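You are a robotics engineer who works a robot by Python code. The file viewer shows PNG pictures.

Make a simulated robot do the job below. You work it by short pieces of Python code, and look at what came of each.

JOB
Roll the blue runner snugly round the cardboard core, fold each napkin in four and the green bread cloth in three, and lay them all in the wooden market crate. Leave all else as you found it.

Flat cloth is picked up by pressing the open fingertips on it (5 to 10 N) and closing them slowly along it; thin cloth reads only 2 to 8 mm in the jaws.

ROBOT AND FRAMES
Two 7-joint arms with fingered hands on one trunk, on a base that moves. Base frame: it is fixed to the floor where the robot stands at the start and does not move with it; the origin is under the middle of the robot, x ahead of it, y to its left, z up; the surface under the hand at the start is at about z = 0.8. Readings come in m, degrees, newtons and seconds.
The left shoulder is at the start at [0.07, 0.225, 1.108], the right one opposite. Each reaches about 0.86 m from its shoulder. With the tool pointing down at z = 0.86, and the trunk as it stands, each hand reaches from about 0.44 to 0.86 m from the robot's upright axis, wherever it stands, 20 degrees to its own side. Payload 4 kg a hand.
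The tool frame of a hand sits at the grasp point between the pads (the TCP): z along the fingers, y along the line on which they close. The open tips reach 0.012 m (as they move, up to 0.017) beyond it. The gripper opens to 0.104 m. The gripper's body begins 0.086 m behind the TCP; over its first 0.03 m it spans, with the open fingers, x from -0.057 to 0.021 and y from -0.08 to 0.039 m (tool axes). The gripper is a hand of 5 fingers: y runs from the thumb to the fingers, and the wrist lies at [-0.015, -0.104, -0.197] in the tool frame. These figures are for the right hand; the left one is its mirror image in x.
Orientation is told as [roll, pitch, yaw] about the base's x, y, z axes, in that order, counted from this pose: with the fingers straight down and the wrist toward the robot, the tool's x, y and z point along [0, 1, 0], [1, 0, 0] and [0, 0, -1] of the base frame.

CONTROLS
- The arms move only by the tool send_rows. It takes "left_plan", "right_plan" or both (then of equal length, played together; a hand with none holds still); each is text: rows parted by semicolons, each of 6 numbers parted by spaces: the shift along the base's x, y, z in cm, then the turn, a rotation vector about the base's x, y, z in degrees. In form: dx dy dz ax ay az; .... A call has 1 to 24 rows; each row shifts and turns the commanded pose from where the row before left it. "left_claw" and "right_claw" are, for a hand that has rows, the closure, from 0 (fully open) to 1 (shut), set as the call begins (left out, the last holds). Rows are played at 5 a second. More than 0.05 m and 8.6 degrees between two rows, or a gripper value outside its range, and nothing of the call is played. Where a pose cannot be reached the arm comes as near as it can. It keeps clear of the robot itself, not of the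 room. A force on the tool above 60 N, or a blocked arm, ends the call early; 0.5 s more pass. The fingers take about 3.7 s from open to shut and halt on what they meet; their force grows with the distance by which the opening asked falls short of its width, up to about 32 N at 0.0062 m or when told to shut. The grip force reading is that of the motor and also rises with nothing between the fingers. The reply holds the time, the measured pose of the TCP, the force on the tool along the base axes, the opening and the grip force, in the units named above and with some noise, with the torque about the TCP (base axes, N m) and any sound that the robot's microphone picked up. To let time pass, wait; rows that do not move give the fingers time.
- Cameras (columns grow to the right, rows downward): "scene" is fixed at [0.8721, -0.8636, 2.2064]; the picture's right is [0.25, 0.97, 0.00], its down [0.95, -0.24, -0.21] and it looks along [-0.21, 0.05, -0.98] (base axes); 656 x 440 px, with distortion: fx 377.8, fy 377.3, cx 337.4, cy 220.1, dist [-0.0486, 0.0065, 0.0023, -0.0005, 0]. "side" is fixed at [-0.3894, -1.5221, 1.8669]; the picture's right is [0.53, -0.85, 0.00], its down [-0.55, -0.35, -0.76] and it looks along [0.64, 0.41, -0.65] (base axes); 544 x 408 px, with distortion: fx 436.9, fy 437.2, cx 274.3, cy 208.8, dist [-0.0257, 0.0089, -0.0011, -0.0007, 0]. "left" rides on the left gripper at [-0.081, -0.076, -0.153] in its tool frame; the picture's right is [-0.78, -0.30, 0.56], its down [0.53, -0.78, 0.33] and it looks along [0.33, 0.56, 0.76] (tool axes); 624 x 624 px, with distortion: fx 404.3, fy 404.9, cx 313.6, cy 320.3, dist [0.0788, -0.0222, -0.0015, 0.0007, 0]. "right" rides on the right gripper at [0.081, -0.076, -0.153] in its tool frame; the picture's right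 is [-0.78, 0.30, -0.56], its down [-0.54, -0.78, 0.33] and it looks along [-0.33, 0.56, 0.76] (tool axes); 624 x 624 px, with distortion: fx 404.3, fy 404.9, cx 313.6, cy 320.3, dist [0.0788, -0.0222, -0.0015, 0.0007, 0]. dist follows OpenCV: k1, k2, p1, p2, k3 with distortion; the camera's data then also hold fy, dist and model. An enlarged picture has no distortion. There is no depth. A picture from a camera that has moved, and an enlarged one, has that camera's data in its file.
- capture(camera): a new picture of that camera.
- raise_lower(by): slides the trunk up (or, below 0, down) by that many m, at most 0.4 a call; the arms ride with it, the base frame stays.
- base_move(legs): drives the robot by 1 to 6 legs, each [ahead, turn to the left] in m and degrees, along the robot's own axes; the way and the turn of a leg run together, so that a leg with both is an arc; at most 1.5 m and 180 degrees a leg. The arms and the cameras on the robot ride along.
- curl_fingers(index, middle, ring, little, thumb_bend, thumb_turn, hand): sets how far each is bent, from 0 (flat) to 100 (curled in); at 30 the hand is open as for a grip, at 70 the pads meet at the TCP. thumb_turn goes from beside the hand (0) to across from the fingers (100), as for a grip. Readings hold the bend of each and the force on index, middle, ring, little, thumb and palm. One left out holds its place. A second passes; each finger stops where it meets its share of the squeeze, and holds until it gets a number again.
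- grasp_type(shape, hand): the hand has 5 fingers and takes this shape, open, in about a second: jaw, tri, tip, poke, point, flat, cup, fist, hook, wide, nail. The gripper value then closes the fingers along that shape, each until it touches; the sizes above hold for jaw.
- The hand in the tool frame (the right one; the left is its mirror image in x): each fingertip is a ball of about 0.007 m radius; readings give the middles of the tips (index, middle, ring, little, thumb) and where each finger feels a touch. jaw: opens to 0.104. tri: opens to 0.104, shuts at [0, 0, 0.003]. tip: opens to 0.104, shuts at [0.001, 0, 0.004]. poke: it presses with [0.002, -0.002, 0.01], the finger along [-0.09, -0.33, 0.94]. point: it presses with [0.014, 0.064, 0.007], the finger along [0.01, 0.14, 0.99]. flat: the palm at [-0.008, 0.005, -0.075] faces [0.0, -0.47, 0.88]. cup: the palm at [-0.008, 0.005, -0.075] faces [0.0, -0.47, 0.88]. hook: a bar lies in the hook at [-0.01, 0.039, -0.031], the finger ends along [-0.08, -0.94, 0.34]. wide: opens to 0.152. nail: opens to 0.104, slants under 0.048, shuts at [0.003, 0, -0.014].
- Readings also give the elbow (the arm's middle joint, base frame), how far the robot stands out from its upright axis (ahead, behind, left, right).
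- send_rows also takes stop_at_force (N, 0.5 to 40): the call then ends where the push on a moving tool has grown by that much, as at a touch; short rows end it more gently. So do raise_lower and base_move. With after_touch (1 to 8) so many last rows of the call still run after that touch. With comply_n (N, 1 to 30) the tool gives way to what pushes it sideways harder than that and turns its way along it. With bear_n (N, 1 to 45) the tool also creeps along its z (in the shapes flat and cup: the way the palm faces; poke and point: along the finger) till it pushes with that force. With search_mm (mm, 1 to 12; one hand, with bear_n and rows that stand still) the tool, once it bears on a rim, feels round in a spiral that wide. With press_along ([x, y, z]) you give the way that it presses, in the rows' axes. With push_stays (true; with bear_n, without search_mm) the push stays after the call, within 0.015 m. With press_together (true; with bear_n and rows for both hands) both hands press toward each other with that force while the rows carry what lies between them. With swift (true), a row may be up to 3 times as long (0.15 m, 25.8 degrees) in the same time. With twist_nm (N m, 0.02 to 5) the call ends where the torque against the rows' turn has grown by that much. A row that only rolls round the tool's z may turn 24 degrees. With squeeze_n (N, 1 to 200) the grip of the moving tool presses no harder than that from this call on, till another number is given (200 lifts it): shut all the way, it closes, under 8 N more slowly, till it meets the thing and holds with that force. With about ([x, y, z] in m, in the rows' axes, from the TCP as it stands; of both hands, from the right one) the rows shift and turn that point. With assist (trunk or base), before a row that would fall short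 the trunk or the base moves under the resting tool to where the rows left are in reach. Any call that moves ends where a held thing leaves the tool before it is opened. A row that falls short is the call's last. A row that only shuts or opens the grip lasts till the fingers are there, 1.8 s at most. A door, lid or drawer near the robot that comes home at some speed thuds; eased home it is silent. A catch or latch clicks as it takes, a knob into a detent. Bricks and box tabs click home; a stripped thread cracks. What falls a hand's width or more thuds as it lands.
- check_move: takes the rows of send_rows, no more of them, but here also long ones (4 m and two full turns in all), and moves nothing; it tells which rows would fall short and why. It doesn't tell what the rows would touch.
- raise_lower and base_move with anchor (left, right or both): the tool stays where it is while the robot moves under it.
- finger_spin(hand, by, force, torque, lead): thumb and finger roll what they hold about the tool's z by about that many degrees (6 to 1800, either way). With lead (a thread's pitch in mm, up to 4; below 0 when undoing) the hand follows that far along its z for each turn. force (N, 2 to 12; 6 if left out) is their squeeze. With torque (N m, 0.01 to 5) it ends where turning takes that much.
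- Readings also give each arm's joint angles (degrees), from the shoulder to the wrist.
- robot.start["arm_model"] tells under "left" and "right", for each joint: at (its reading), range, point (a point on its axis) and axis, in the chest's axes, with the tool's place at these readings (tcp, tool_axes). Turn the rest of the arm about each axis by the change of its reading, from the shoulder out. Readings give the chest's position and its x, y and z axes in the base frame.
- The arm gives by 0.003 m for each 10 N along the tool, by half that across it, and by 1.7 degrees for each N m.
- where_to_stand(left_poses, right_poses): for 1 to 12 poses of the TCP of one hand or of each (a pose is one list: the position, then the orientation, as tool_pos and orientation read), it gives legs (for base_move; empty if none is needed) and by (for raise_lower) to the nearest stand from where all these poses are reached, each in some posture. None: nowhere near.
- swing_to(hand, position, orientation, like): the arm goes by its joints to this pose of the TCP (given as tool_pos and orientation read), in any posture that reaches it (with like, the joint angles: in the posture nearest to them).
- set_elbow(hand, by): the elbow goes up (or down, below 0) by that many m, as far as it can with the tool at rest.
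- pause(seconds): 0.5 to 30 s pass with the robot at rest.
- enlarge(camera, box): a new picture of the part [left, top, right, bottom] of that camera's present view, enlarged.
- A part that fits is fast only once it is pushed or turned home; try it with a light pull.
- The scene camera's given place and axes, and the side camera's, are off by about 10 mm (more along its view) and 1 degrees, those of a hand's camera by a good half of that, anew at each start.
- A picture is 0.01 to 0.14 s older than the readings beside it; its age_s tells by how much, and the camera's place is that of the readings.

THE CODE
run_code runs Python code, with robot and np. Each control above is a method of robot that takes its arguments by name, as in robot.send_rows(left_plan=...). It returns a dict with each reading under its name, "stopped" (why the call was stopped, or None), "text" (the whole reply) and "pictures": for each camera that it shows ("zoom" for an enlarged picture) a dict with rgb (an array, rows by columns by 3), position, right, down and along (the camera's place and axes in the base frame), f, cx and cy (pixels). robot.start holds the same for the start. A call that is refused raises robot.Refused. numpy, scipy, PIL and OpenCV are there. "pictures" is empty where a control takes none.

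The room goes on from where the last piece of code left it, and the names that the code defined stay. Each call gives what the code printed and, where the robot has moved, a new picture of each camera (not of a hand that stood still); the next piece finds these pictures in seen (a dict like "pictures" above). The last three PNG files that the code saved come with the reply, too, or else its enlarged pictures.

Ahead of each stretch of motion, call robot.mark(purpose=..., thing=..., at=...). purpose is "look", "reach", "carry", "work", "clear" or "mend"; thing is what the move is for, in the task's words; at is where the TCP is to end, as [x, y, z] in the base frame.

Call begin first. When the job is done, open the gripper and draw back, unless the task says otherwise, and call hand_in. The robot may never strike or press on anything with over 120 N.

Request:
begin()

```text
The code runs in /workdir/runs/start0.
time: 0.0
left_tool_pos: [0.6031, 0.0906, 1.0029]
left_orientation: [0.1, 0.0, -0.2]
left_ft_force: [0.0, 0.0, 0.0]
left_moment: [0.0, 0.0, 0.0]
left_opening: 0.1036
left_grip_force: 0.0
left_shape: jaw
left_bend: [30.0, 30.0, 30.0, 30.0, 30.0, 97.0]
left_finger forces: [0.1, 0.0, 0.0, 0.0, 0.0, 0.0]
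left_fingertips: [[-0.0051, 0.0576, 0.0037], [0.0101, 0.0591, 0.0037], [0.0276, 0.0606, -0.0004], [0.0425, 0.0563, -0.0191], [0.0001, -0.0593, 0.0016]]
left_joint angles: [81.7, 26.9, -62.2, 96.9, 51.1, -96.9, 57.4]
left_elbow: [0.371, 0.358, 1.073]
right_tool_pos: [0.5347, -0.295, 0.9583]
right_orientation: [0.0, 0.0, 0.0]
right_ft_force: [0.0, 0.0, 0.0]
right_moment: [0.0, 0.0, 0.0]
right_opening: 0.1036
right_grip_force: 0.1
right_shape: jaw
right_bend: [30.0, 30.0, 30.0, 30.0, 30.0, 97.0]
right_finger forces: [0.1, 0.1, 0.0, 0.2, 0.0, 0.0]
right_fingertips: [[0.0063, 0.0585, 0.0033], [-0.0112, 0.0585, 0.0038], [-0.028, 0.0586, 0.0], [-0.043, 0.0572, -0.0189], [-0.0001, -0.0585, 0.0014]]
right_joint angles: [59.1, 61.1, -42.6, 116.1, -121.4, 87.3, -137.2]
right_elbow: [0.225, -0.507, 1.032]
trunk travel left (down, up): [-0.603, 0.337]
robot x, y, heading: [0.002, 0.0035, 0.2]
stands out: [0.68, 0.27, 0.43, 0.59]
chest position: [0.0002, -0.0001, 1.1075]
chest axes: [[1.0, 0.0, -0.0002], [0.0, 1.0, 0.0001], [0.0002, -0.0001, 1.0]]
at 0 s; pictures: scene, right, left, side
```

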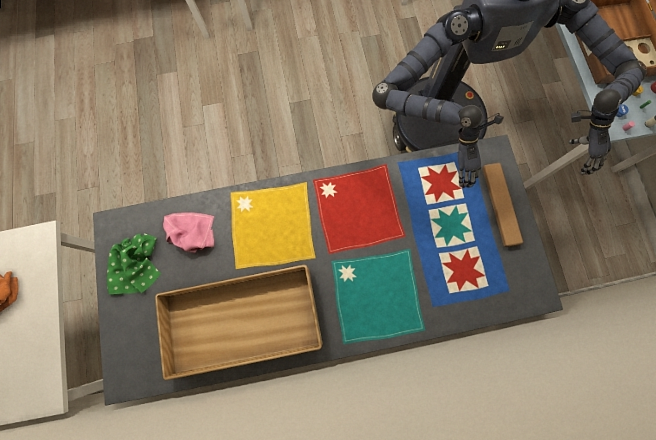

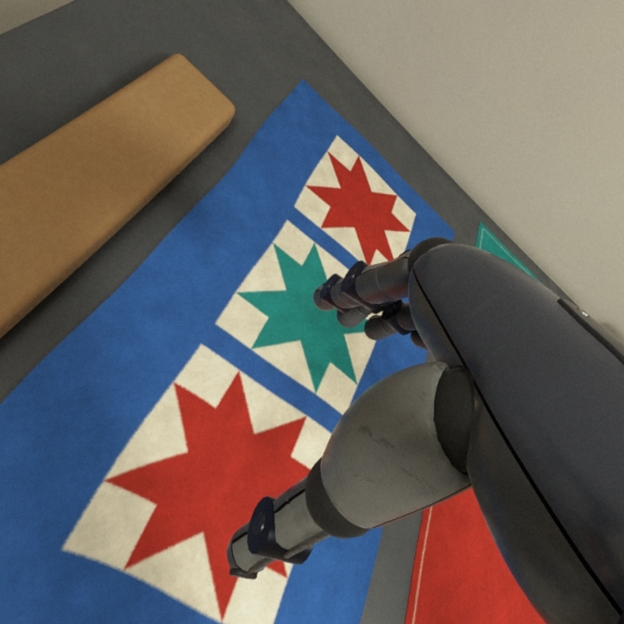

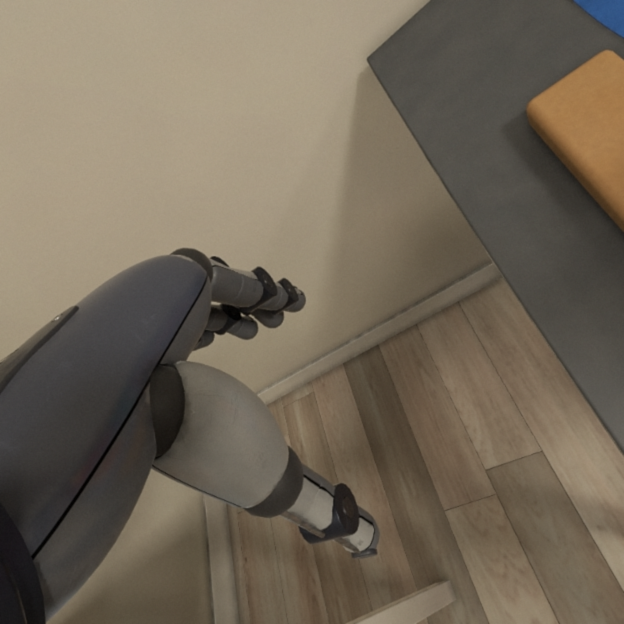

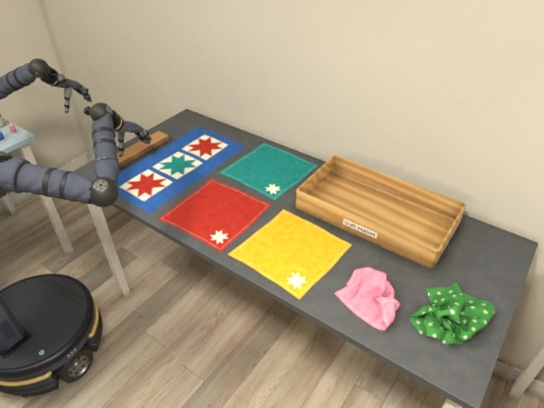

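```python
import numpy as np, cv2
from PIL import Image
print(robot.start.keys())
for k,v in robot.start['pictures'].items():
    print(k, {a:b for a,b in v.items() if a!='rgb'})
print(robot.start['arm_model'])
def save(rgb,name): Image.fromarray(np.asarray(rgb).astype(np.uint8)).save(name)
z1=robot.enlarge(camera='scene',box=[380,130,580,330])
print(z1.keys()); print({a:b for a,b in z1['pictures']['zoom'].items() if a!='rgb'}, z1['pictures']['zoom']['rgb'].shape)
z2=robot.enlarge(camera='scene',box=[220,150,440,370])
z3=robot.enlarge(camera='scene',box=[80,180,340,410])
```

```text
dict_keys(['stopped', 'text', 'time', 'left_tool_pos', 'left_orientation', 'left_ft_force', 'left_moment', 'left_opening', 'left_grip_force', 'left_shape', 'left_bend', 'left_finger forces', 'left_fingertips', 'left_joint angles', 'left_elbow', 'right_tool_pos', 'right_orientation', 'right_ft_force', 'right_moment', 'right_opening', 'right_grip_force', 'right_shape', 'right_bend', 'right_finger forces', 'right_fingertips', 'right_joint angles', 'right_elbow', 'trunk travel left (down, up)', 'robot x, y, heading', 'stands out', 'chest position', 'chest axes', 'pictures', 'arm_model'])
scene {'position': array([ 0.8721, -0.8636,  2.2064]), 'right': array([0.2452, 0.9695, 0.    ]), 'down': array([ 0.9472, -0.2396, -0.2129]), 'along': array([-0.2064,  0.0522, -0.9771]), 'f': 377.8, 'cx': 337.4, 'cy': 220.1, 'fy': 377.3, 'dist': array([-0.0486,  0.0065,  0.0023, -0.0005,  0.    ]), 'model': 'radial', 'age_s': 0.118}
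right {'position': array([ 0.4575, -0.2121,  1.112 ]), 'right': array([ 0.2977, -0.7755,  0.5567]), 'down': array([-0.7764, -0.536 , -0.3314]), 'along': array([ 0.5554, -0.3336, -0.7617]), 'f': 404.3, 'cx': 313.6, 'cy': 320.3, 'fy': 404.9, 'dist': array([ 0.0788, -0.0222, -0.0015,  0.0007,  0.    ]), 'model': 'radial', 'age_s': 0.121}
left {'position': array([0.5265, 0.0082, 1.1553]), 'right': array([-0.2985, -0.7746, -0.5576]), 'down': array([-0.7763,  0.5369, -0.3304]), 'along': array([ 0.5553,  0.3342, -0.7616]), 'f': 404.3, 'cx': 313.6, 'cy': 320.3, 'fy': 404.9, 'dist': array([ 0.0788, -0.0222, -0.0015,  0.0007,  0.    ]), 'model': 'radial', 'age_s': 0.107}
side {'position': array([-0.3894, -1.5221,  1.8669]), 'right': array([ 0.5325, -0.8464,  0.    ]), 'down': array([-0.5487, -0.3452, -0.7614]), 'along': array([ 0.6444,  0.4054, -0.6483]), 'f': 436.9, 'cx': 274.3, 'cy': 208.8, 'fy': 437.2, 'dist': array([-0.0257,  0.0089, -0.0011, -0.0007,  0.    ]), 'model': 'radial', 'age_s': 0.133}
{'left': {'at': [81.7, 26.87, -62.25, 96.93, 51.08, -96.86, 57.37], 'range': [[-66.0, 170.0], [-23.0, 147.0], [-147.0, 147.0], [2.0, 144.0], [-164.0, 164.0], [-115.0, 115.0], [-172.0, 172.0]], 'point': [[0.0698, 0.1551, 0.0001], [0.0698, 0.2251, 0.0001], [0.1572, 0.2698, -0.0127], [0.3704, 0.3585, -0.0343], [0.424, 0.2824, 0.0054], [0.4984, 0.1057, 0.093], [0.5315, 0.1057, 0.0491]], 'axis': [[0.0, -1.0, 0.0001], [0.1441, 0.0001, 0.9896], [-0.8827, -0.452, 0.1286], [0.0808, -0.4155, -0.906], [-0.353, 0.8381, -0.4158], [-0.6745, -0.536, -0.5077], [-0.6016, 0.0004, 0.7988]], 'slides': [False, False, False, False, False, False, False], 'tcp': [0.6028, 0.0908, -0.1043], 'tool_axes': [[0.0033, 1.0, 0.002], [1.0, -0.0033, -0.0003], [-0.0003, 0.002, -1.0]]}, 'right': {'at': [59.13, 61.13, -42.6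, 116.07, -121.44, 87.28, -137.23], 'range': [[-66.0, 170.0], [-23.0, 147.0], [-147.0, 147.0], [2.0, 144.0], [-164.0, 164.0], [-115.0, 115.0], [-172.0, 172.0]], 'point': [[0.0698, -0.1549, 0.0001], [0.0698, -0.2249, 0.0001], [0.1108, -0.3116, -0.0244], [0.2243, -0.5074, -0.0751], [0.3005, -0.4529, -0.0366], [0.4299, -0.3099, 0.0484], [0.463, -0.3099, 0.0044]], 'axis': [[0.0, -1.0, 0.0001], [-0.513, -0.0001, -0.8584], [0.4145, -0.8757, -0.2476], [-0.2061, -0.3554, 0.9117], [0.6141, 0.6785, 0.4033], [-0.5425, 0.7339, -0.4087], [0.6017, 0.0001, -0.7987]], 'slides': [False, False, False, False, False, False, False], 'tcp': [0.5343, -0.2949, -0.1489], 'tool_axes': [[-0.0003, 1.0, -0.0001], [1.0, 0.0003, -0.0001], [-0.0001, -0.0001, -1.0]]}}
dict_keys(['stopped', 'text', '2.16 times; it has an f, cx and cy of its own', 'pictures'])
{'position': array([ 0.8721, -0.8636,  2.2064]), 'right': array([0.2452, 0.9695, 0.    ]), 'down': array([ 0.9472, -0.2396, -0.2129]), 'along': array([-0.2064,  0.0522, -0.9771]), 'f': 817.9, 'cx': 12.5, 'cy': 201.0, 'age_s': 0.118} (444, 656, 3)
at 0 s; pictures: 002_zoom.png, 003_zoom.png, 004_zoom.png
```

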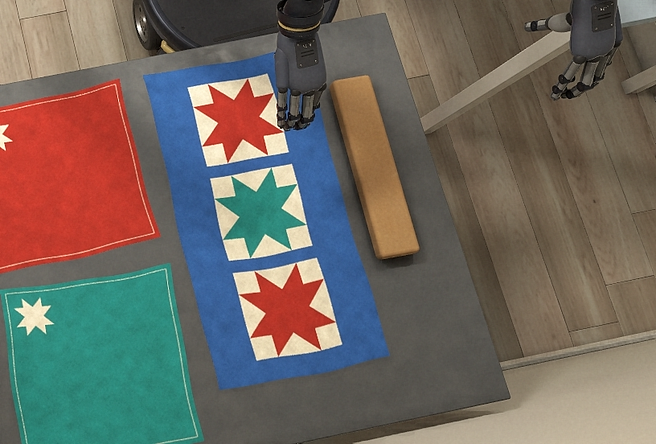

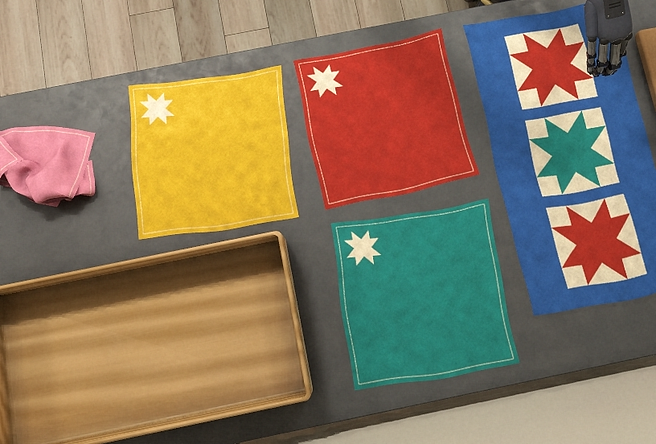

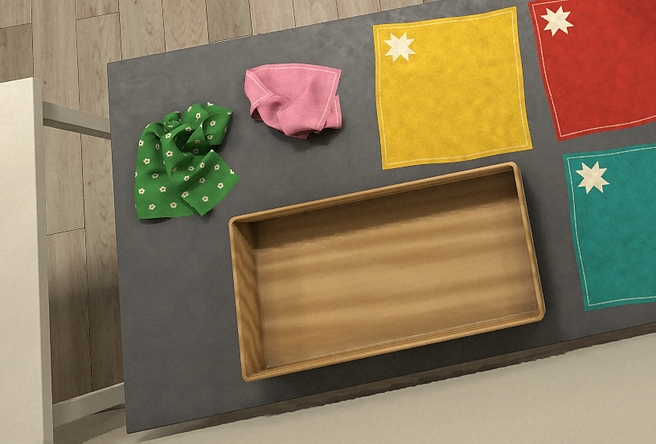

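```python
S0=robot.start['pictures']
za=robot.enlarge(camera='scene',box=[95,195,225,305])
zb=robot.enlarge(camera='side',box=[320,250,510,360])
zc=robot.enlarge(camera='side',box=[100,110,260,220])
```

```text
at 0 s; pictures: 005_zoom.png, 006_zoom.png, 007_zoom.png
```

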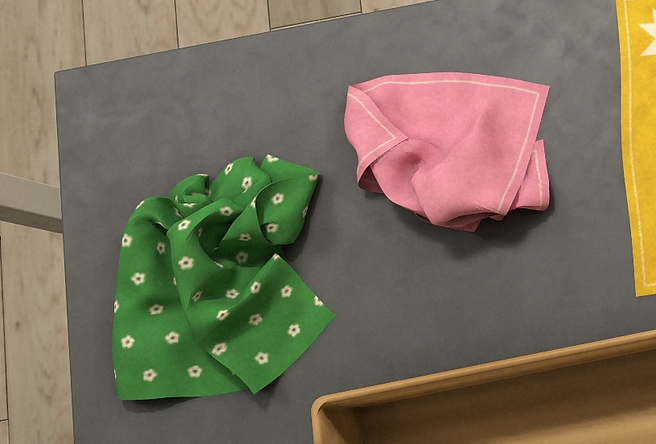

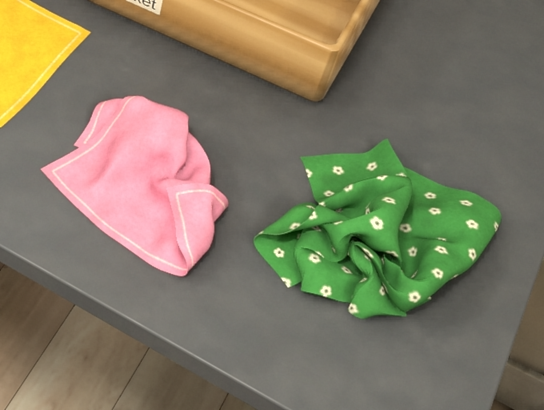

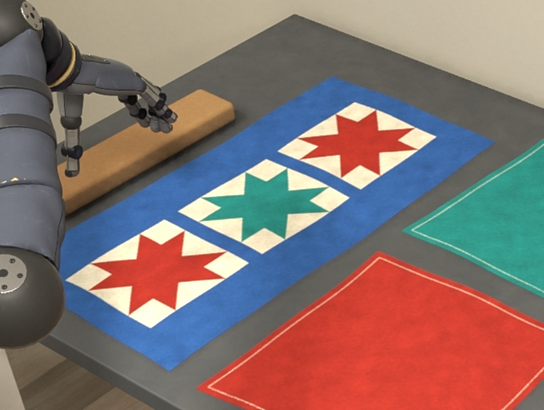

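```python
def camK(p):
    return np.array([[p['f'],0,p['cx']],[0,p.get('fy',p['f']),p['cy']],[0,0,1.]]), np.array(p.get('dist',np.zeros(5)),float)
def camR(p): return np.array([p['right'],p['down'],p['along']],float)
def proj(p,P):
    P=np.atleast_2d(np.array(P,float)); K,d=camK(p)
    Q=(P-p['position'])@camR(p).T
    x=Q[:,0]/Q[:,2]; y=Q[:,1]/Q[:,2]; r2=x*x+y*y
    k1,k2,p1,p2,k3=d
    rad=1+k1*r2+k2*r2*r2+k3*r2**3
    xd=x*rad+2*p1*x*y+p2*(r2+2*x*x); yd=y*rad+p1*(r2+2*y*y)+2*p2*x*y
    uv=np.stack([K[0,0]*xd+K[0,2],K[1,1]*yd+K[1,2]],1)
    uv[(Q[:,2]<=0.01)|(r2>2.2)]=-1e4
    return uv
def ray(p,uv):
    K,d=camK(p); uv=np.array(uv,float).reshape(-1,1,2)
    n=cv2.undistortPointsIter(uv,K,d,None,None,(3,50,1e-9)).reshape(-1,2)
    D=np.c_[n,np.ones(len(n))]@camR(p)
    return D/np.linalg.norm(D,axis=1,keepdims=True)
def onz(p,uv,z):
    D=ray(p,uv); t=(z-p['position'][2])/D[:,2]
    return p['position']+D*t[:,None]
def tri(obs):
    A=np.zeros((3,3));b=np.zeros(3)
    for p,uv in obs:
        d=ray(p,uv)[0];M=np.eye(3)-np.outer(d,d);A+=M;b+=M@p['position']
    X=np.linalg.solve(A,b)
    return X,[float(np.linalg.norm(np.cross(X-p['position'],ray(p,uv)[0]))) for p,uv in obs]
def ortho(p,x0,x1,y0,y1,z,res=0.001,grid=0.05,rgb=None):
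    # up = +x, left = +y
    xs=np.arange(x1,x0,-res); ys=np.arange(y1,y0,-res)
    X,Y=np.meshgrid(xs,ys,indexing='ij')
    uv=proj(p,np.c_[X.ravel(),Y.ravel(),np.full(X.size,z)]).reshape(X.shape+(2,)).astype(np.float32)
    im=cv2.remap(np.ascontiguousarray(p['rgb']).astype(np.uint8),uv[...,0],uv[...,1],cv2.INTER_CUBIC)
    if grid:
        ov=im.copy()
        for gx in np.arange(np.ceil(x0/grid)*grid,x1+1e-9,grid):
            r=int(round((x1-gx)/res)); cv2.line(ov,(0,r),(im.shape[1],r),(255,255,255),1)
        for gy in np.arange(np.ceil(y0/grid)*grid,y1+1e-9,grid):
            c=int(round((y1-gy)/res)); cv2.line(ov,(c,0),(c,im.shape[0]),(255,255,255),1)
        im=cv2.addWeighted(im,0.75,ov,0.25,0)
        for gx in np.arange(np.ceil(x0/grid)*grid,x1+1e-9,grid):
            r=int(round((x1-gx)/res)); cv2.putText(im,'%.2f'%gx,(1,r-2),0,0.38,(255,255,255),1,cv2.LINE_AA)
        for i,gy in enumerate(np.arange(np.ceil(y0/grid)*grid,y1+1e-9,grid)):
            c=int(round((y1-gy)/res)); cv2.putText(im,'%.2f'%gy,(c-18,12+12*(i%2)*(grid/res<45)),0,0.38,(255,255,255),1,cv2.LINE_AA)
    return im
save(ortho(S0['scene'],0.3,1.15,-1.85,0.05,0.8,res=0.0015,grid=0.1),'o_scene.png')
save(ortho(S0['side'],0.3,1.15,-1.85,0.05,0.8,res=0.0015,grid=0.1),'o_side.png')
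zo=robot.enlarge(camera='scene',box=[0,230,110,340]); save(zo['pictures']['zoom']['rgb'],'orange.png')
```

```text
at 0 s; pictures: o_scene.png, o_side.png, orange.png
```

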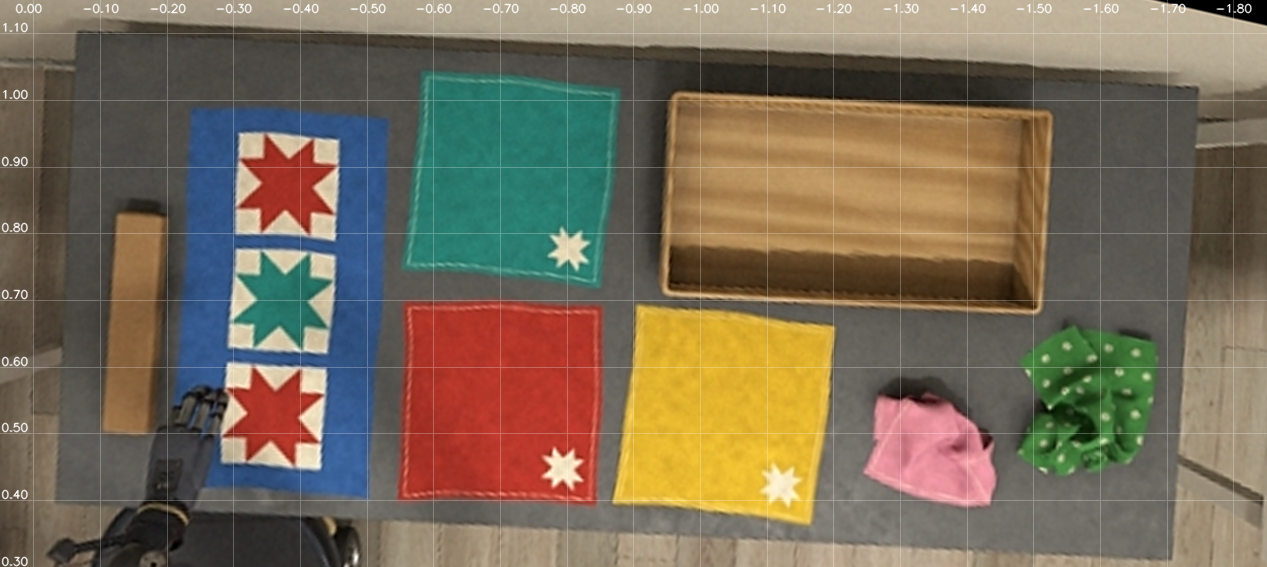

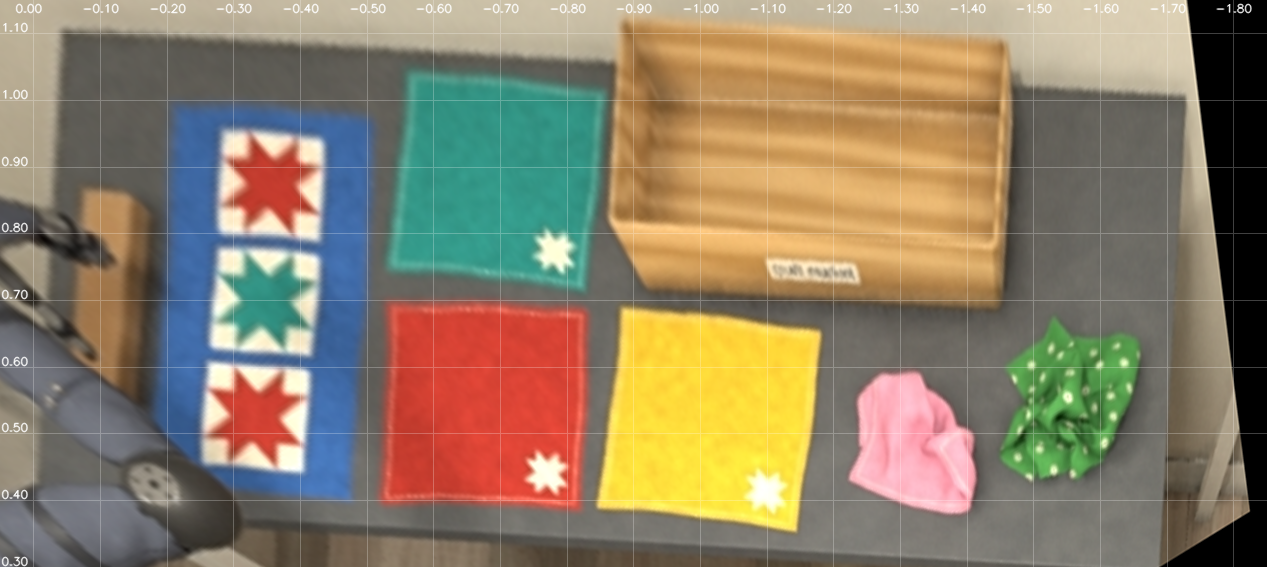

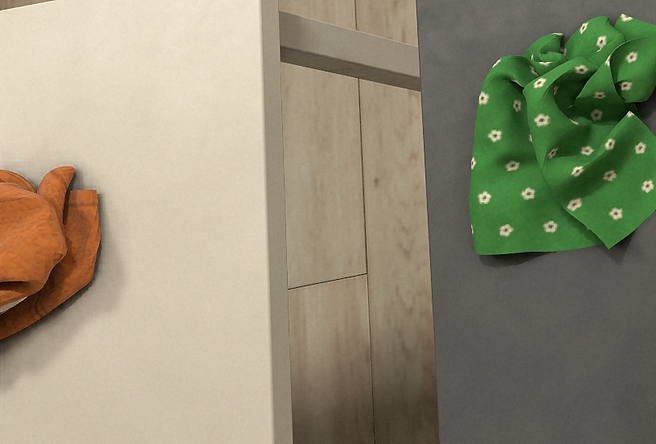

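```python
a=ortho(S0['right'],0.35,1.12,-0.62,0.0,0.8,res=0.001)
b=ortho(S0['left'],0.35,1.12,-0.62,0.0,0.8,res=0.001)
save(np.hstack([a,b]),'o_hand.png')
zs=robot.enlarge(camera='scene',box=[465,150,555,260])['pictures']['zoom']
save(zs['rgb'],'core_scene.png')
save(ortho(S0['scene'],-1.0,1.2,-2.2,0.9,0.0,res=0.003,grid=0.2),'floor.png')
```

```text
at 0 s; pictures: o_hand.png, core_scene.png, floor.png
```

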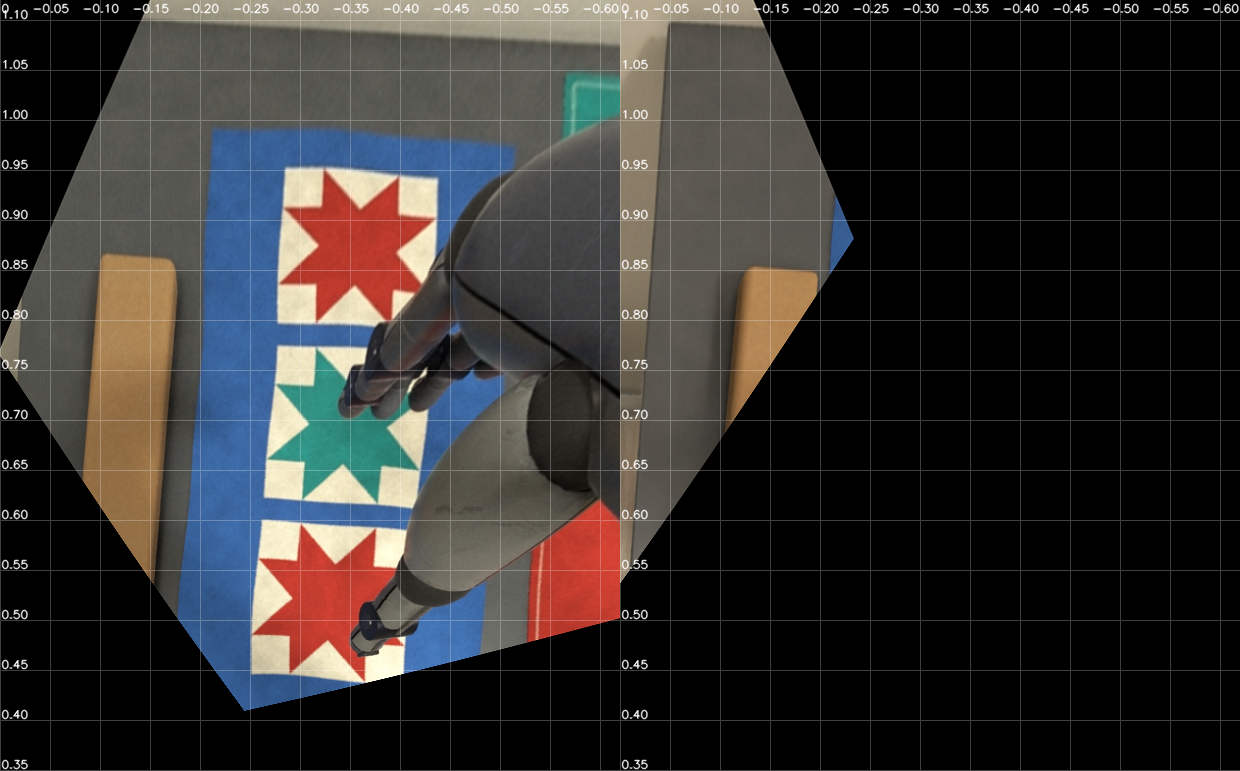

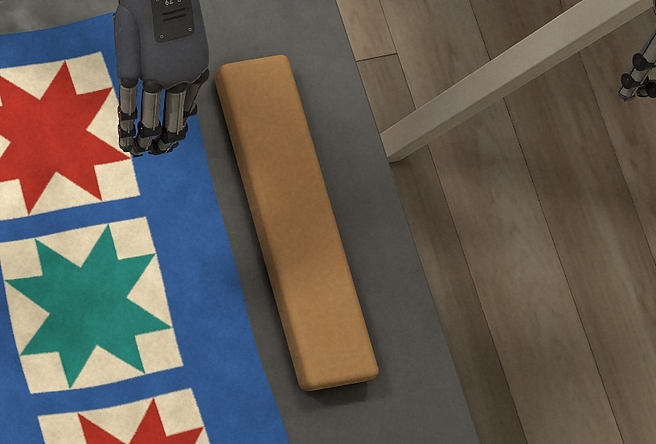

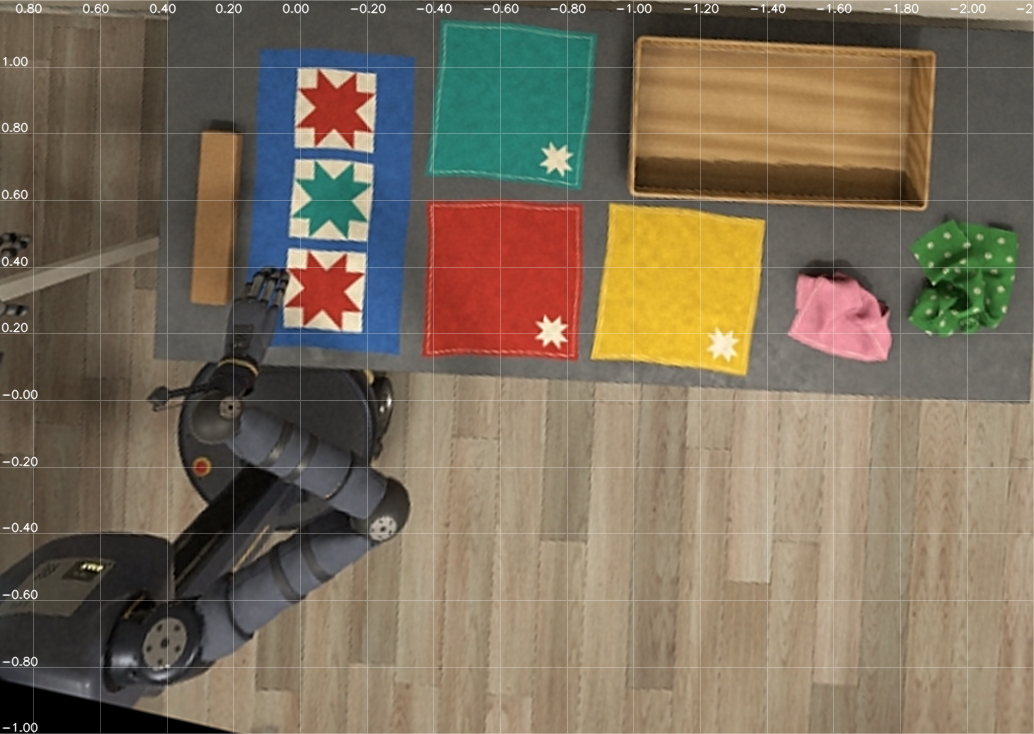

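```python
from scipy.spatial.transform import Rotation as Rot
from scipy.optimize import least_squares
def adj(p,v):
    q=dict(p); R=camR(p); U,_,Vt=np.linalg.svd(R); R=U@Vt
    R2=Rot.from_rotvec(v[:3]).as_matrix()@R
    q['right'],q['down'],q['along']=R2; q['position']=p['position']+R.T@v[3:6]
    return q
def matches(pa,pb,box,pts,z=0.8,res=0.001,h=22,s=35,thr=0.85):
    x0,x1,y0,y1=box
    A=ortho(pa,x0,x1,y0,y1,z,res,0).astype(np.float32);B=ortho(pb,x0,x1,y0,y1,z,res,0).astype(np.float32)
    out=[]
    for (x,y) in pts:
        r=int(round((x1-x)/res));c=int(round((y1-y)/res))
        T=A[r-h:r+h+1,c-h:c+h+1];W=B[r-h-s:r+h+s+1,c-h-s:c+h+s+1]
        if T.shape[:2]!=(2*h+1,)*2 or W.shape[:2]!=(2*h+2*s+1,)*2: continue
        M=cv2.matchTemplate(W,T,cv2.TM_CCOEFF_NORMED);_,mx,_,l=cv2.minMaxLoc(M)
        if mx<thr: continue
        xa,ya=x1-r*res,y1-c*res
        xb,yb=xa-(l[1]-s)*res,ya-(l[0]-s)*res
        out.append((proj(pa,[xa,ya,z])[0],proj(pb,[xb,yb,z])[0],(xa,ya,xb-xa,yb-ya,mx)))
    return out
box=(0.2,1.25,-1.9,0.1)
m_ss=matches(S0['side'],S0['scene'],box,[(0.985,-0.21),(0.97,-0.51),(0.405,-0.475),(0.95,-0.285),(0.94,-0.435),(0.79,-0.43),(0.61,-0.415),(0.445,-0.405),(1.04,-0.565),(1.01,-0.86),(0.745,-0.535),(0.77,-0.78),(0.44,-0.77),(0.395,-0.525),(0.695,-0.53),(0.415,-1.10),(0.355,-1.145),(0.655,-1.18),(0.39,-0.85),(0.688,-0.885)],thr=0.8)
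m_rs=matches(S0['right'],S0['scene'],box,[(0.99,-0.213),(0.95,-0.285),(0.94,-0.40),(0.797,-0.277),(0.77,-0.277),(0.62,-0.265),(0.87,-0.32),(0.69,-0.29),(0.48,-0.31)],thr=0.8)
m_rd=matches(S0['right'],S0['side'],box,[(0.99,-0.213),(0.95,-0.285),(0.94,-0.40),(0.797,-0.277),(0.77,-0.277),(0.62,-0.265),(0.87,-0.32),(0.69,-0.29),(0.48,-0.31)],thr=0.8,s=15)
for m in (m_ss,m_rs,m_rd):
    print(np.round([k[2] for k in m],3))
```

```text
[[ 9.850e-01 -2.100e-01 -5.000e-03 -2.600e-02  9.660e-01]
 [ 9.700e-01 -5.100e-01 -1.000e-03 -2.300e-02  9.570e-01]
 [ 4.050e-01 -4.750e-01  3.000e-03 -2.700e-02  8.540e-01]
 [ 9.500e-01 -2.850e-01 -3.000e-03 -2.500e-02  9.500e-01]
 [ 9.400e-01 -4.350e-01 -1.000e-03 -2.300e-02  9.580e-01]
 [ 7.900e-01 -4.300e-01  0.000e+00 -2.300e-02  9.440e-01]
 [ 6.100e-01 -4.150e-01  2.000e-03 -2.500e-02  9.580e-01]
 [ 4.450e-01 -4.050e-01  4.000e-03 -2.600e-02  9.780e-01]
 [ 1.040e+00 -5.650e-01 -1.000e-03 -2.200e-02  9.390e-01]
 [ 7.450e-01 -5.350e-01  1.000e-03 -2.200e-02  9.220e-01]
 [ 7.700e-01 -7.800e-01  4.000e-03 -2.200e-02  9.420e-01]
 [ 4.400e-01 -7.700e-01  6.000e-03 -2.400e-02  9.420e-01]
 [ 3.950e-01 -5.250e-01  4.000e-03 -2.700e-02  9.190e-01]
 [ 6.950e-01 -5.300e-01  1.000e-03 -2.400e-02  9.280e-01]
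 [ 4.150e-01 -1.100e+00  9.000e-03 -2.300e-02  9.180e-01]
 [ 3.550e-01 -1.145e+00  1.000e-02 -2.200e-02  9.590e-01]
 [ 6.550e-01 -1.180e+00  6.000e-03 -2.100e-02  9.800e-01]
 [ 3.900e-01 -8.500e-01  8.000e-03 -2.500e-02  9.620e-01]
 [ 6.880e-01 -8.850e-01  4.000e-03 -2.300e-02  9.810e-01]]
[[ 0.99  -0.213 -0.003 -0.024  0.977]
 [ 0.95  -0.285 -0.001 -0.024  0.99 ]
 [ 0.94  -0.4   -0.001 -0.021  0.987]
 [ 0.797 -0.277  0.003 -0.025  0.984]
 [ 0.77  -0.277  0.003 -0.026  0.986]
 [ 0.62  -0.265  0.007 -0.028  0.974]
 [ 0.87  -0.32   0.001 -0.024  0.988]
 [ 0.69  -0.29   0.005 -0.027  0.974]
 [ 0.48  -0.31   0.01  -0.029  0.97 ]]
[[ 0.99  -0.213  0.002  0.002  0.939]
 [ 0.95  -0.285  0.002  0.001  0.953]
 [ 0.94  -0.4    0.     0.002  0.926]
 [ 0.797 -0.277  0.004  0.     0.942]
 [ 0.77  -0.277  0.004  0.     0.954]
 [ 0.62  -0.265  0.006 -0.001  0.937]
 [ 0.87  -0.32   0.001 -0.001  0.941]
 [ 0.69  -0.29   0.004 -0.002  0.925]
 [ 0.48  -0.31   0.009 -0.002  0.93 ]]
at 0 s; pictures: none, as the robot has not moved
```

```python
names=['scene','side','right','left']
pairs=[('side','scene',m_ss),('right','scene',m_rs),('right','side',m_rd)]
def res_(v):
    cams={n:adj(S0[n],v[6*i:6*i+6]) for i,n in enumerate(names)}
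    z=v[-1]; r=[]
    for a,b,m in pairs:
        A=onz(cams[a],[k[0] for k in m],z);B=onz(cams[b],[k[1] for k in m],z)
        r+=list(((A-B)[:,:2]/0.0012).ravel())
    for i,n in enumerate(names):
        s=1 if i<2 else 0.5
        r+=list(v[6*i:6*i+3]/np.radians(0.7*s))+list(v[6*i+3:6*i+6]/(np.array([.007,.007,.014])*s))
    r.append((z-0.8)/0.01)
    return np.array(r)
sol=least_squares(res_,np.r_[np.zeros(24),0.8]); v=sol.x
COR={n:v[6*i:6*i+6] for i,n in enumerate(names)}
for n in names: print(n,np.round(np.degrees(COR[n][:3]),2),np.round(COR[n][3:],4))
print('z',v[-1],'rms',np.sqrt(np.mean(sol.fun**2)))
def cam(name,pics=None):
    p=(pics or robot.capture(camera=name)['pictures'])[name]
    return adj(p,COR[name])
def zoom(name,box):
    return adj(robot.enlarge(camera=name,box=[int(b) for b in box])['pictures']['zoom'],COR[name])
C0={n:adj(S0[n],COR[n]) for n in names}
zs2=adj(zs,COR['scene'])
for z in (0.815,0.82,0.825,0.83):
    print(z,np.round(onz(zs2,[(221,64),(287,55),(379,375),(307,387)],z)[:,:2],3).tolist())
print('far-left top corner',tri([(C0['right'],(177,54)),(C0['left'],(530,103)),(zs2,(379,374))]))
print('far-right top corner',tri([(C0['right'],(234,105)),(C0['left'],(610,51)),(zs2,(306,386))]))
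# kinematics
AM=robot.start['arm_model']
R0=np.array([[0,1,0],[1,0,0],[0,0,-1.]]).T
def Rof(o): return Rot.from_euler('xyz',o,degrees=True).as_matrix()@R0
def oof(R): return Rot.from_matrix(R@R0.T).as_euler('xyz',degrees=True)
def fk(h,q,full=False):
    m=AM[h];R=np.eye(3);t=np.zeros(3);P=[];Ax=[]
    for i in range(7):
        a=np.array(m['axis'][i]);a=a/np.linalg.norm(a);p=np.array(m['point'][i])
        P.append(R@p+t);Ax.append(R@a)
        Ri=cv2.Rodrigues(a*np.radians(q[i]-m['at'][i]))[0]
        t=R@(p-Ri@p)+t;R=R@Ri
    pos=R@np.array(m['tcp'])+t;Rt=R@np.array(m['tool_axes']).T
    return (pos,Rt,np.array(P),np.array(Ax)) if full else (pos,Rt)
def ik(h,pos,R,q0,n=60,mar=3):
    rg=np.array(AM[h]['range']);q=np.array(q0,float)
    for it in range(n):
        p,Rt,P,Ax=fk(h,q,True)
        e=np.r_[pos-p,0.2*cv2.Rodrigues(R@Rt.T)[0].ravel()]
        if np.linalg.norm(e)<3e-4: break
        J=np.r_[np.cross(Ax,p-P).T,0.2*Ax.T]
        free=np.ones(7)
        for _ in range(3):
            Jf=J*free;dq=np.degrees(Jf.T@np.linalg.solve(Jf@Jf.T+4e-4*np.eye(6),e))
            bad=((q<=rg[:,0]+mar)&(dq<0))|((q>=rg[:,1]-mar)&(dq>0))
            if not bad.any():break
            free[bad]=0
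        dq*=min(1,15/(np.abs(dq).max()+1e-9));q=np.clip(q+dq,rg[:,0]+mar,rg[:,1]-mar)
    return q,np.linalg.norm(e)
Q0={h:np.array(AM[h]['at']) for h in AM}
for h in AM: print(np.round(fk(h,Q0[h],True)[2],3))
```

```text
scene [-0.48 -0.35 -0.45] [ 0.0096 -0.0025 -0.0062]
side [ 0.2   0.   -0.08] [-0.0011 -0.001  -0.0082]
right [-0.    0.25 -0.05] [0.0016 0.0015 0.0066]
left [0. 0. 0.] [0. 0. 0.]
z 0.798560284458233 rms 0.596132682535746
0.815 [[0.498, -0.147], [0.506, -0.08], [0.832, -0.108], [0.826, -0.178]]
0.82 [[0.5, -0.15], [0.507, -0.083], [0.832, -0.11], [0.826, -0.18]]
0.825 [[0.501, -0.152], [0.509, -0.086], [0.832, -0.113], [0.826, -0.183]]
0.83 [[0.502, -0.155], [0.51, -0.089], [0.832, -0.116], [0.826, -0.185]]
far-left top corner (array([ 0.8285709 , -0.11616869,  0.82553243]), [0.002774498348773378, 0.004158157246578416, 0.0040014678408255185])
far-right top corner (array([ 0.82342478, -0.18072206,  0.82387468]), [0.004083998089614152, 0.0028357785240296675, 0.0022980294946598765])
[[ 0.07   0.155  0.   ]
 [ 0.07   0.225  0.   ]
 [ 0.157  0.27  -0.013]
 [ 0.37   0.358 -0.034]
 [ 0.424  0.282  0.005]
 [ 0.498  0.106  0.093]
 [ 0.532  0.106  0.049]]
[[ 0.07  -0.155  0.   ]
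 [ 0.07  -0.225  0.   ]
 [ 0.111 -0.312 -0.024]
 [ 0.224 -0.507 -0.075]
 [ 0.3   -0.453 -0.037]
 [ 0.43  -0.31   0.048]
 [ 0.463 -0.31   0.004]]
at 0 s; pictures: none, as the robot has not moved
```

```python
ST=dict(robot.start)
def pose(h): return np.array(ST[h+'_tool_pos'],float),Rof(ST[h+'_orientation'])
def rowtxt(seq,start):
    p,R=start;out=[]
    for (p2,R2) in seq:
        d=(np.array(p2)-p)*100;w=Rot.from_matrix(R2@R.T).as_rotvec(degrees=True)
        out.append(' '.join('%.3f'%a for a in np.r_[d,w]));p,R=np.array(p2),R2
    return '; '.join(out)
def Ry(a): return Rot.from_euler('y',a,degrees=True).as_matrix()
def Rx(a): return Rot.from_euler('x',a,degrees=True).as_matrix()
def Rz(a): return Rot.from_euler('z',a,degrees=True).as_matrix()
# right hand stroke: lean inward (roll), yaw, pitch range
def stroke(d,dz,lean,yaw,a0,a1,y=-0.175):
    seq=[]
    for a in np.linspace(a0,a1,10):
        th=np.radians(a-a0)
        p=np.array([d+0.05-0.05*np.cos(th),y,0.815+0.05*np.sin(th)-dz])
        seq.append((p,Ry(a)@Rx(lean)@Rz(yaw)@R0))
    return seq
r=robot.check_move(right_plan=rowtxt(stroke(0.5,0,25,0,-45,80),pose('right')))
print(r)
```

```text
{'stopped': None, 'text': 'right hand would fall short: row 10 (row 10: joint 6 at its end (1 is at the shoulder); short by 0.009 m and 8.0 degrees; no clear posture reaches the last pose from here; it does with the base 0.1 m ahead and 0.0 to the left; it does with the tool turned by [-5.0, -19.0, -22.0] degrees about the base axes; with assist the robot looks for a place from which the rows are in reach)\nright fingertips at the last pose, as now bent (base frame): [[0.588, -0.168, 0.799], [0.581, -0.183, 0.796], [0.577, -0.2, 0.796], [0.588, -0.222, 0.8], [0.567, -0.174, 0.914]]', 'right hand would fall short': 'row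 10 (row 10: joint 6 at its end (1 is at the shoulder); short by 0.009 m and 8.0 degrees; no clear posture reaches the last pose from here; it does with the base 0.1 m ahead and 0.0 to the left; it does with the tool turned by [-5.0, -19.0, -22.0] degrees about the base axes; with assist the robot looks for a place from which the rows are in reach)', 'right fingertips at the last pose, as now bent (base frame)': [[0.588, -0.168, 0.799], [0.581, -0.183, 0.796], [0.577, -0.2, 0.796], [0.588, -0.222, 0.8], [0.567, -0.174, 0.914]], 'pictures': {}}
at 0 s; pictures: scene, side
```

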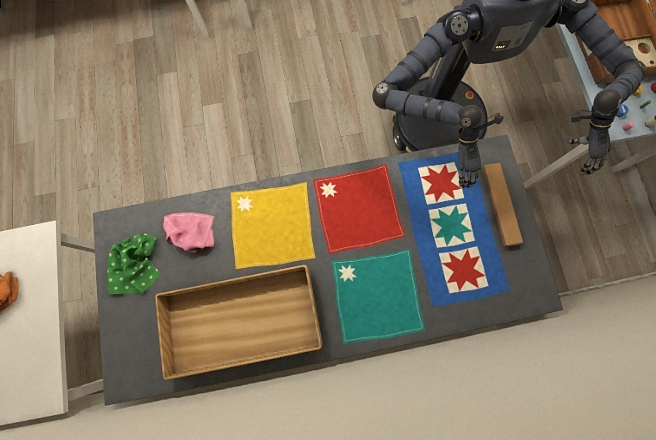

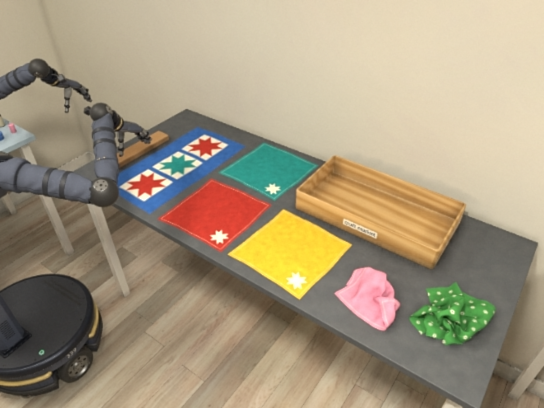

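```python
import re
def chk(h,seq):
    r=robot.check_move(**{h+'_plan':rowtxt(seq,pose(h))})
    t=r['text'].split('\n')[0]
    return 'ok' if 'fall short' not in t else t.split('fall short: ')[1][:95]
for dz in (0,0.1,0.2):
  for d in (0.42,0.5,0.58):
    for lean,yaw in ((20,0),(30,0),(25,20),(25,-20)):
        print(dz,d,lean,yaw,chk('right',stroke(d,dz,lean,yaw,-40,85)))
print('near limit')
for dz in (-0.1,0,0.1,0.2,0.3):
    print(dz,[(d,chk('right',[(np.array([d,-0.13,0.81-dz]),R0)])[:5]) for d in (0.2,0.25,0.3,0.35,0.4,0.45,0.7,0.75,0.8,0.85,0.9)])
```

```text
0 0.42 20 0 ok
0 0.42 30 0 ok
0 0.42 25 20 ok
0 0.42 25 -20 row 3, 4, 5, 6, 7, 8, 9, 10 (row 3: joint 4, 5 at its end (1 is at the shoulder); short by 0.01
0 0.5 20 0 row 10 (row 10: joint 6 at its end (1 is at the shoulder); short by 0.013 m and 14.0 degrees; n
0 0.5 30 0 row 10 (row 10: joint 6 at its end (1 is at the shoulder); short by 0.009 m and 10.0 degrees; n
0 0.5 25 20 row 10 (row 10: joint 4, 7 at its end (1 is at the shoulder); short by 0.011 m and 11.0 degrees
0 0.5 25 -20 row 2, 3, 4, 5, 6, 7, 8, 9, 10 (row 2: joint 5 at its end (1 is at the shoulder); short by 0.00
0 0.58 20 0 row 8, 9, 10 (row 8: the arm is stretched; short by 0.005 m and 5.0 degrees; no clear posture r
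0 0.58 30 0 row 8, 9, 10 (row 8: the arm is stretched; short by 0.003 m and 3.0 degrees; no clear posture r
0 0.58 25 20 row 8, 9, 10 (row 8: joint 7 at its end (1 is at the shoulder); short by 0.005 m and 5.0 degree
0 0.58 25 -20 row 2, 3, 4, 5, 6, 7, 8, 9, 10 (row 2: joint 5, 7 at its end (1 is at the shoulder); short by 0
0.1 0.42 20 0 ok
0.1 0.42 30 0 ok
0.1 0.42 25 20 ok
0.1 0.42 25 -20 row 3, 4, 5, 6, 7, 8, 9, 10 (row 3: joint 5 at its end (1 is at the shoulder); short by 0.006 m
0.1 0.5 20 0 row 9, 10 (row 9: the arm is stretched; short by 0.005 m and 5.0 degrees; no clear posture reac
0.1 0.5 30 0 row 10 (row 10: the arm is stretched; short by 0.015 m and 17.0 degrees; no clear posture reach
0.1 0.5 25 20 row 9, 10 (row 9: joint 7 at its end (1 is at the shoulder); short by 0.005 m and 4.0 degrees; 
0.1 0.5 25 -20 row 3, 4, 5, 6, 7, 8, 9, 10 (row 3: the arm would meet the robot's body; short by 0.01 m and 11
0.1 0.58 20 0 row 8, 9, 10 (row 8: the arm is stretched; short by 0.008 m and 9.0 degrees; no clear posture r
0.1 0.58 30 0 row 8, 9, 10 (row 8: the arm is stretched; short by 0.007 m and 7.0 degrees; no clear posture r
0.1 0.58 25 20 row 8, 9, 10 (row 8: joint 7 at its end (1 is at the shoulder); short by 0.015 m and 15.0 degre
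0.1 0.58 25 -20 row 3, 4, 5, 6, 7, 8, 9, 10 (row 3: joint 5, 7 at its end (1 is at the shoulder); short by 0.01
0.2 0.42 20 0 row 10 (row 10: the arm is stretched; short by 0.009 m and 10.0 degrees; the last pose is in re
0.2 0.42 30 0 row 10 (row 10: the arm is stretched; short by 0.008 m and 8.0 degrees; the last pose is in rea
0.2 0.42 25 20 row 10 (row 10: joint 7 at its end (1 is at the shoulder); short by 0.01 m and 11.0 degrees; th
0.2 0.42 25 -20 row 4, 5, 6, 7, 8, 9, 10 (row 4: joint 5, 7 at its end (1 is at the shoulder); short by 0.011 m
0.2 0.5 20 0 row 9, 10 (row 9: the arm is stretched; short by 0.012 m and 13.0 degrees; no clear posture rea
0.2 0.5 30 0 row 9, 10 (row 9: the arm is stretched; short by 0.01 m and 11.0 degrees; no clear posture reac
0.2 0.5 25 20 row 8, 9, 10 (row 8: joint 7 at its end (1 is at the shoulder); short by 0.007 m and 7.0 degree
0.2 0.5 25 -20 row 3, 4, 5, 6, 7, 8, 9, 10 (row 3: joint 5, 7 at its end (1 is at the shoulder); short by 0.00
0.2 0.58 20 0 row 8, 9, 10 (row 8: joint 7 at its end (1 is at the shoulder); short by 0.014 m and 16.0 degre
0.2 0.58 30 0 row 8, 9, 10 (row 8: joint 7 at its end (1 is at the shoulder); short by 0.014 m and 15.0 degre
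0.2 0.58 25 20 row 6, 7, 8, 9, 10 (row 6: joint 3, 5 at its end (1 is at the shoulder); short by 0.008 m and 9
0.2 0.58 25 -20 row 3, 4, 7, 8, 9, 10 (row 3: joint 5, 7 at its end (1 is at the shoulder); short by 0.005 m an
near limit
-0.1 [(0.2, 'row 1'), (0.25, 'row 1'), (0.3, 'row 1'), (0.35, 'row 1'), (0.4, 'ok'), (0.45, 'ok'), (0.7, 'ok'), (0.75, 'ok'), (0.8, 'ok'), (0.85, 'row 1'), (0.9, 'row 1')]
0 [(0.2, 'row 1'), (0.25, 'row 1'), (0.3, 'row 1'), (0.35, 'row 1'), (0.4, 'ok'), (0.45, 'ok'), (0.7, 'ok'), (0.75, 'ok'), (0.8, 'ok'), (0.85, 'row 1'), (0.9, 'row 1')]
0.1 [(0.2, 'row 1'), (0.25, 'row 1'), (0.3, 'row 1'), (0.35, 'ok'), (0.4, 'ok'), (0.45, 'ok'), (0.7, 'ok'), (0.75, 'ok'), (0.8, 'row 1'), (0.85, 'row 1'), (0.9, 'row 1')]
0.2 [(0.2, 'row 1'), (0.25, 'row 1'), (0.3, 'row 1'), (0.35, 'row 1'), (0.4, 'row 1'), (0.45, 'ok'), (0.7, 'ok'), (0.75, 'row 1'), (0.8, 'row 1'), (0.85, 'row 1'), (0.9, 'row 1')]
0.3 [(0.2, 'row 1'), (0.25, 'row 1'), (0.3, 'row 1'), (0.35, 'row 1'), (0.4, 'row 1'), (0.45, 'row 1'), (0.7, 'row 1'), (0.75, 'row 1'), (0.8, 'row 1'), (0.85, 'row 1'), (0.9, 'row 1')]
at 0 s; pictures: scene, side
```

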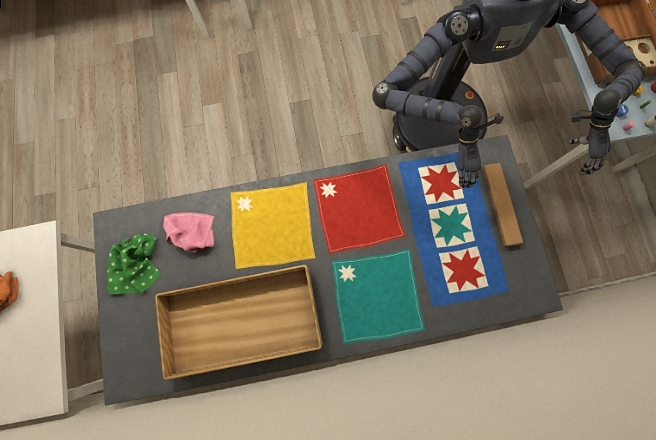

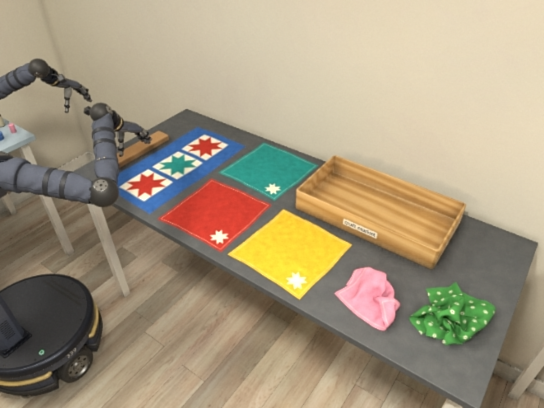

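```python
for dz in (0,0.05,0.1):
  for yaw in (0,15):
    for pit in (0,10):
      print(dz,yaw,pit,[(d,chk('right',[(np.array([d,-0.12,0.86-dz]),Ry(pit)@Rz(yaw)@R0),(np.array([d,-0.12,0.81-dz]),Ry(pit)@Rz(yaw)@R0)])[:5]) for d in (0.30,0.32,0.34,0.36,0.38)])
def toz(name,x0,x1,y0,y1,z=0.8,res=0.0006,grid=0.05,ret=False):
    p=cam(name)
    uv=proj(p,[[x,y,z] for x in (x0,x1) for y in (y0,y1)])
    H,W=p['rgb'].shape[:2]
    b=[max(0,uv[:,0].min()-3),max(0,uv[:,1].min()-3),min(W,uv[:,0].max()+3),min(H,uv[:,1].max()+3)]
    q=zoom(name,b)
    im=ortho(q,x0,x1,y0,y1,z,res,grid)
    return (im,q) if ret else im
save(toz('scene',0.36,1.04,-0.58,-0.04,res=0.0007),'a.png')
```

```text
0 0 0 [(0.3, 'row 1'), (0.32, 'row 1'), (0.34, 'row 1'), (0.36, 'row 1'), (0.38, 'row 1')]
0 0 10 [(0.3, 'row 1'), (0.32, 'row 1'), (0.34, 'row 1'), (0.36, 'ok'), (0.38, 'ok')]
0 15 0 [(0.3, 'row 1'), (0.32, 'row 1'), (0.34, 'row 1'), (0.36, 'row 1'), (0.38, 'row 1')]
0 15 10 [(0.3, 'row 1'), (0.32, 'row 1'), (0.34, 'row 1'), (0.36, 'ok'), (0.38, 'ok')]
0.05 0 0 [(0.3, 'row 1'), (0.32, 'row 1'), (0.34, 'row 1'), (0.36, 'row 1'), (0.38, 'ok')]
0.05 0 10 [(0.3, 'row 1'), (0.32, 'row 1'), (0.34, 'ok'), (0.36, 'ok'), (0.38, 'ok')]
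0.05 15 0 [(0.3, 'row 1'), (0.32, 'row 1'), (0.34, 'row 1'), (0.36, 'row 1'), (0.38, 'ok')]
0.05 15 10 [(0.3, 'row 1'), (0.32, 'row 1'), (0.34, 'ok'), (0.36, 'ok'), (0.38, 'ok')]
0.1 0 0 [(0.3, 'row 1'), (0.32, 'row 1'), (0.34, 'ok'), (0.36, 'ok'), (0.38, 'ok')]
0.1 0 10 [(0.3, 'row 1'), (0.32, 'ok'), (0.34, 'ok'), (0.36, 'ok'), (0.38, 'ok')]
0.1 15 0 [(0.3, 'row 1'), (0.32, 'row 1'), (0.34, 'row 1'), (0.36, 'row 2'), (0.38, 'row 2')]
0.1 15 10 [(0.3, 'row 1'), (0.32, 'ok'), (0.34, 'ok'), (0.36, 'ok'), (0.38, 'ok')]
at 0 s; pictures: scene, side, a.png
```

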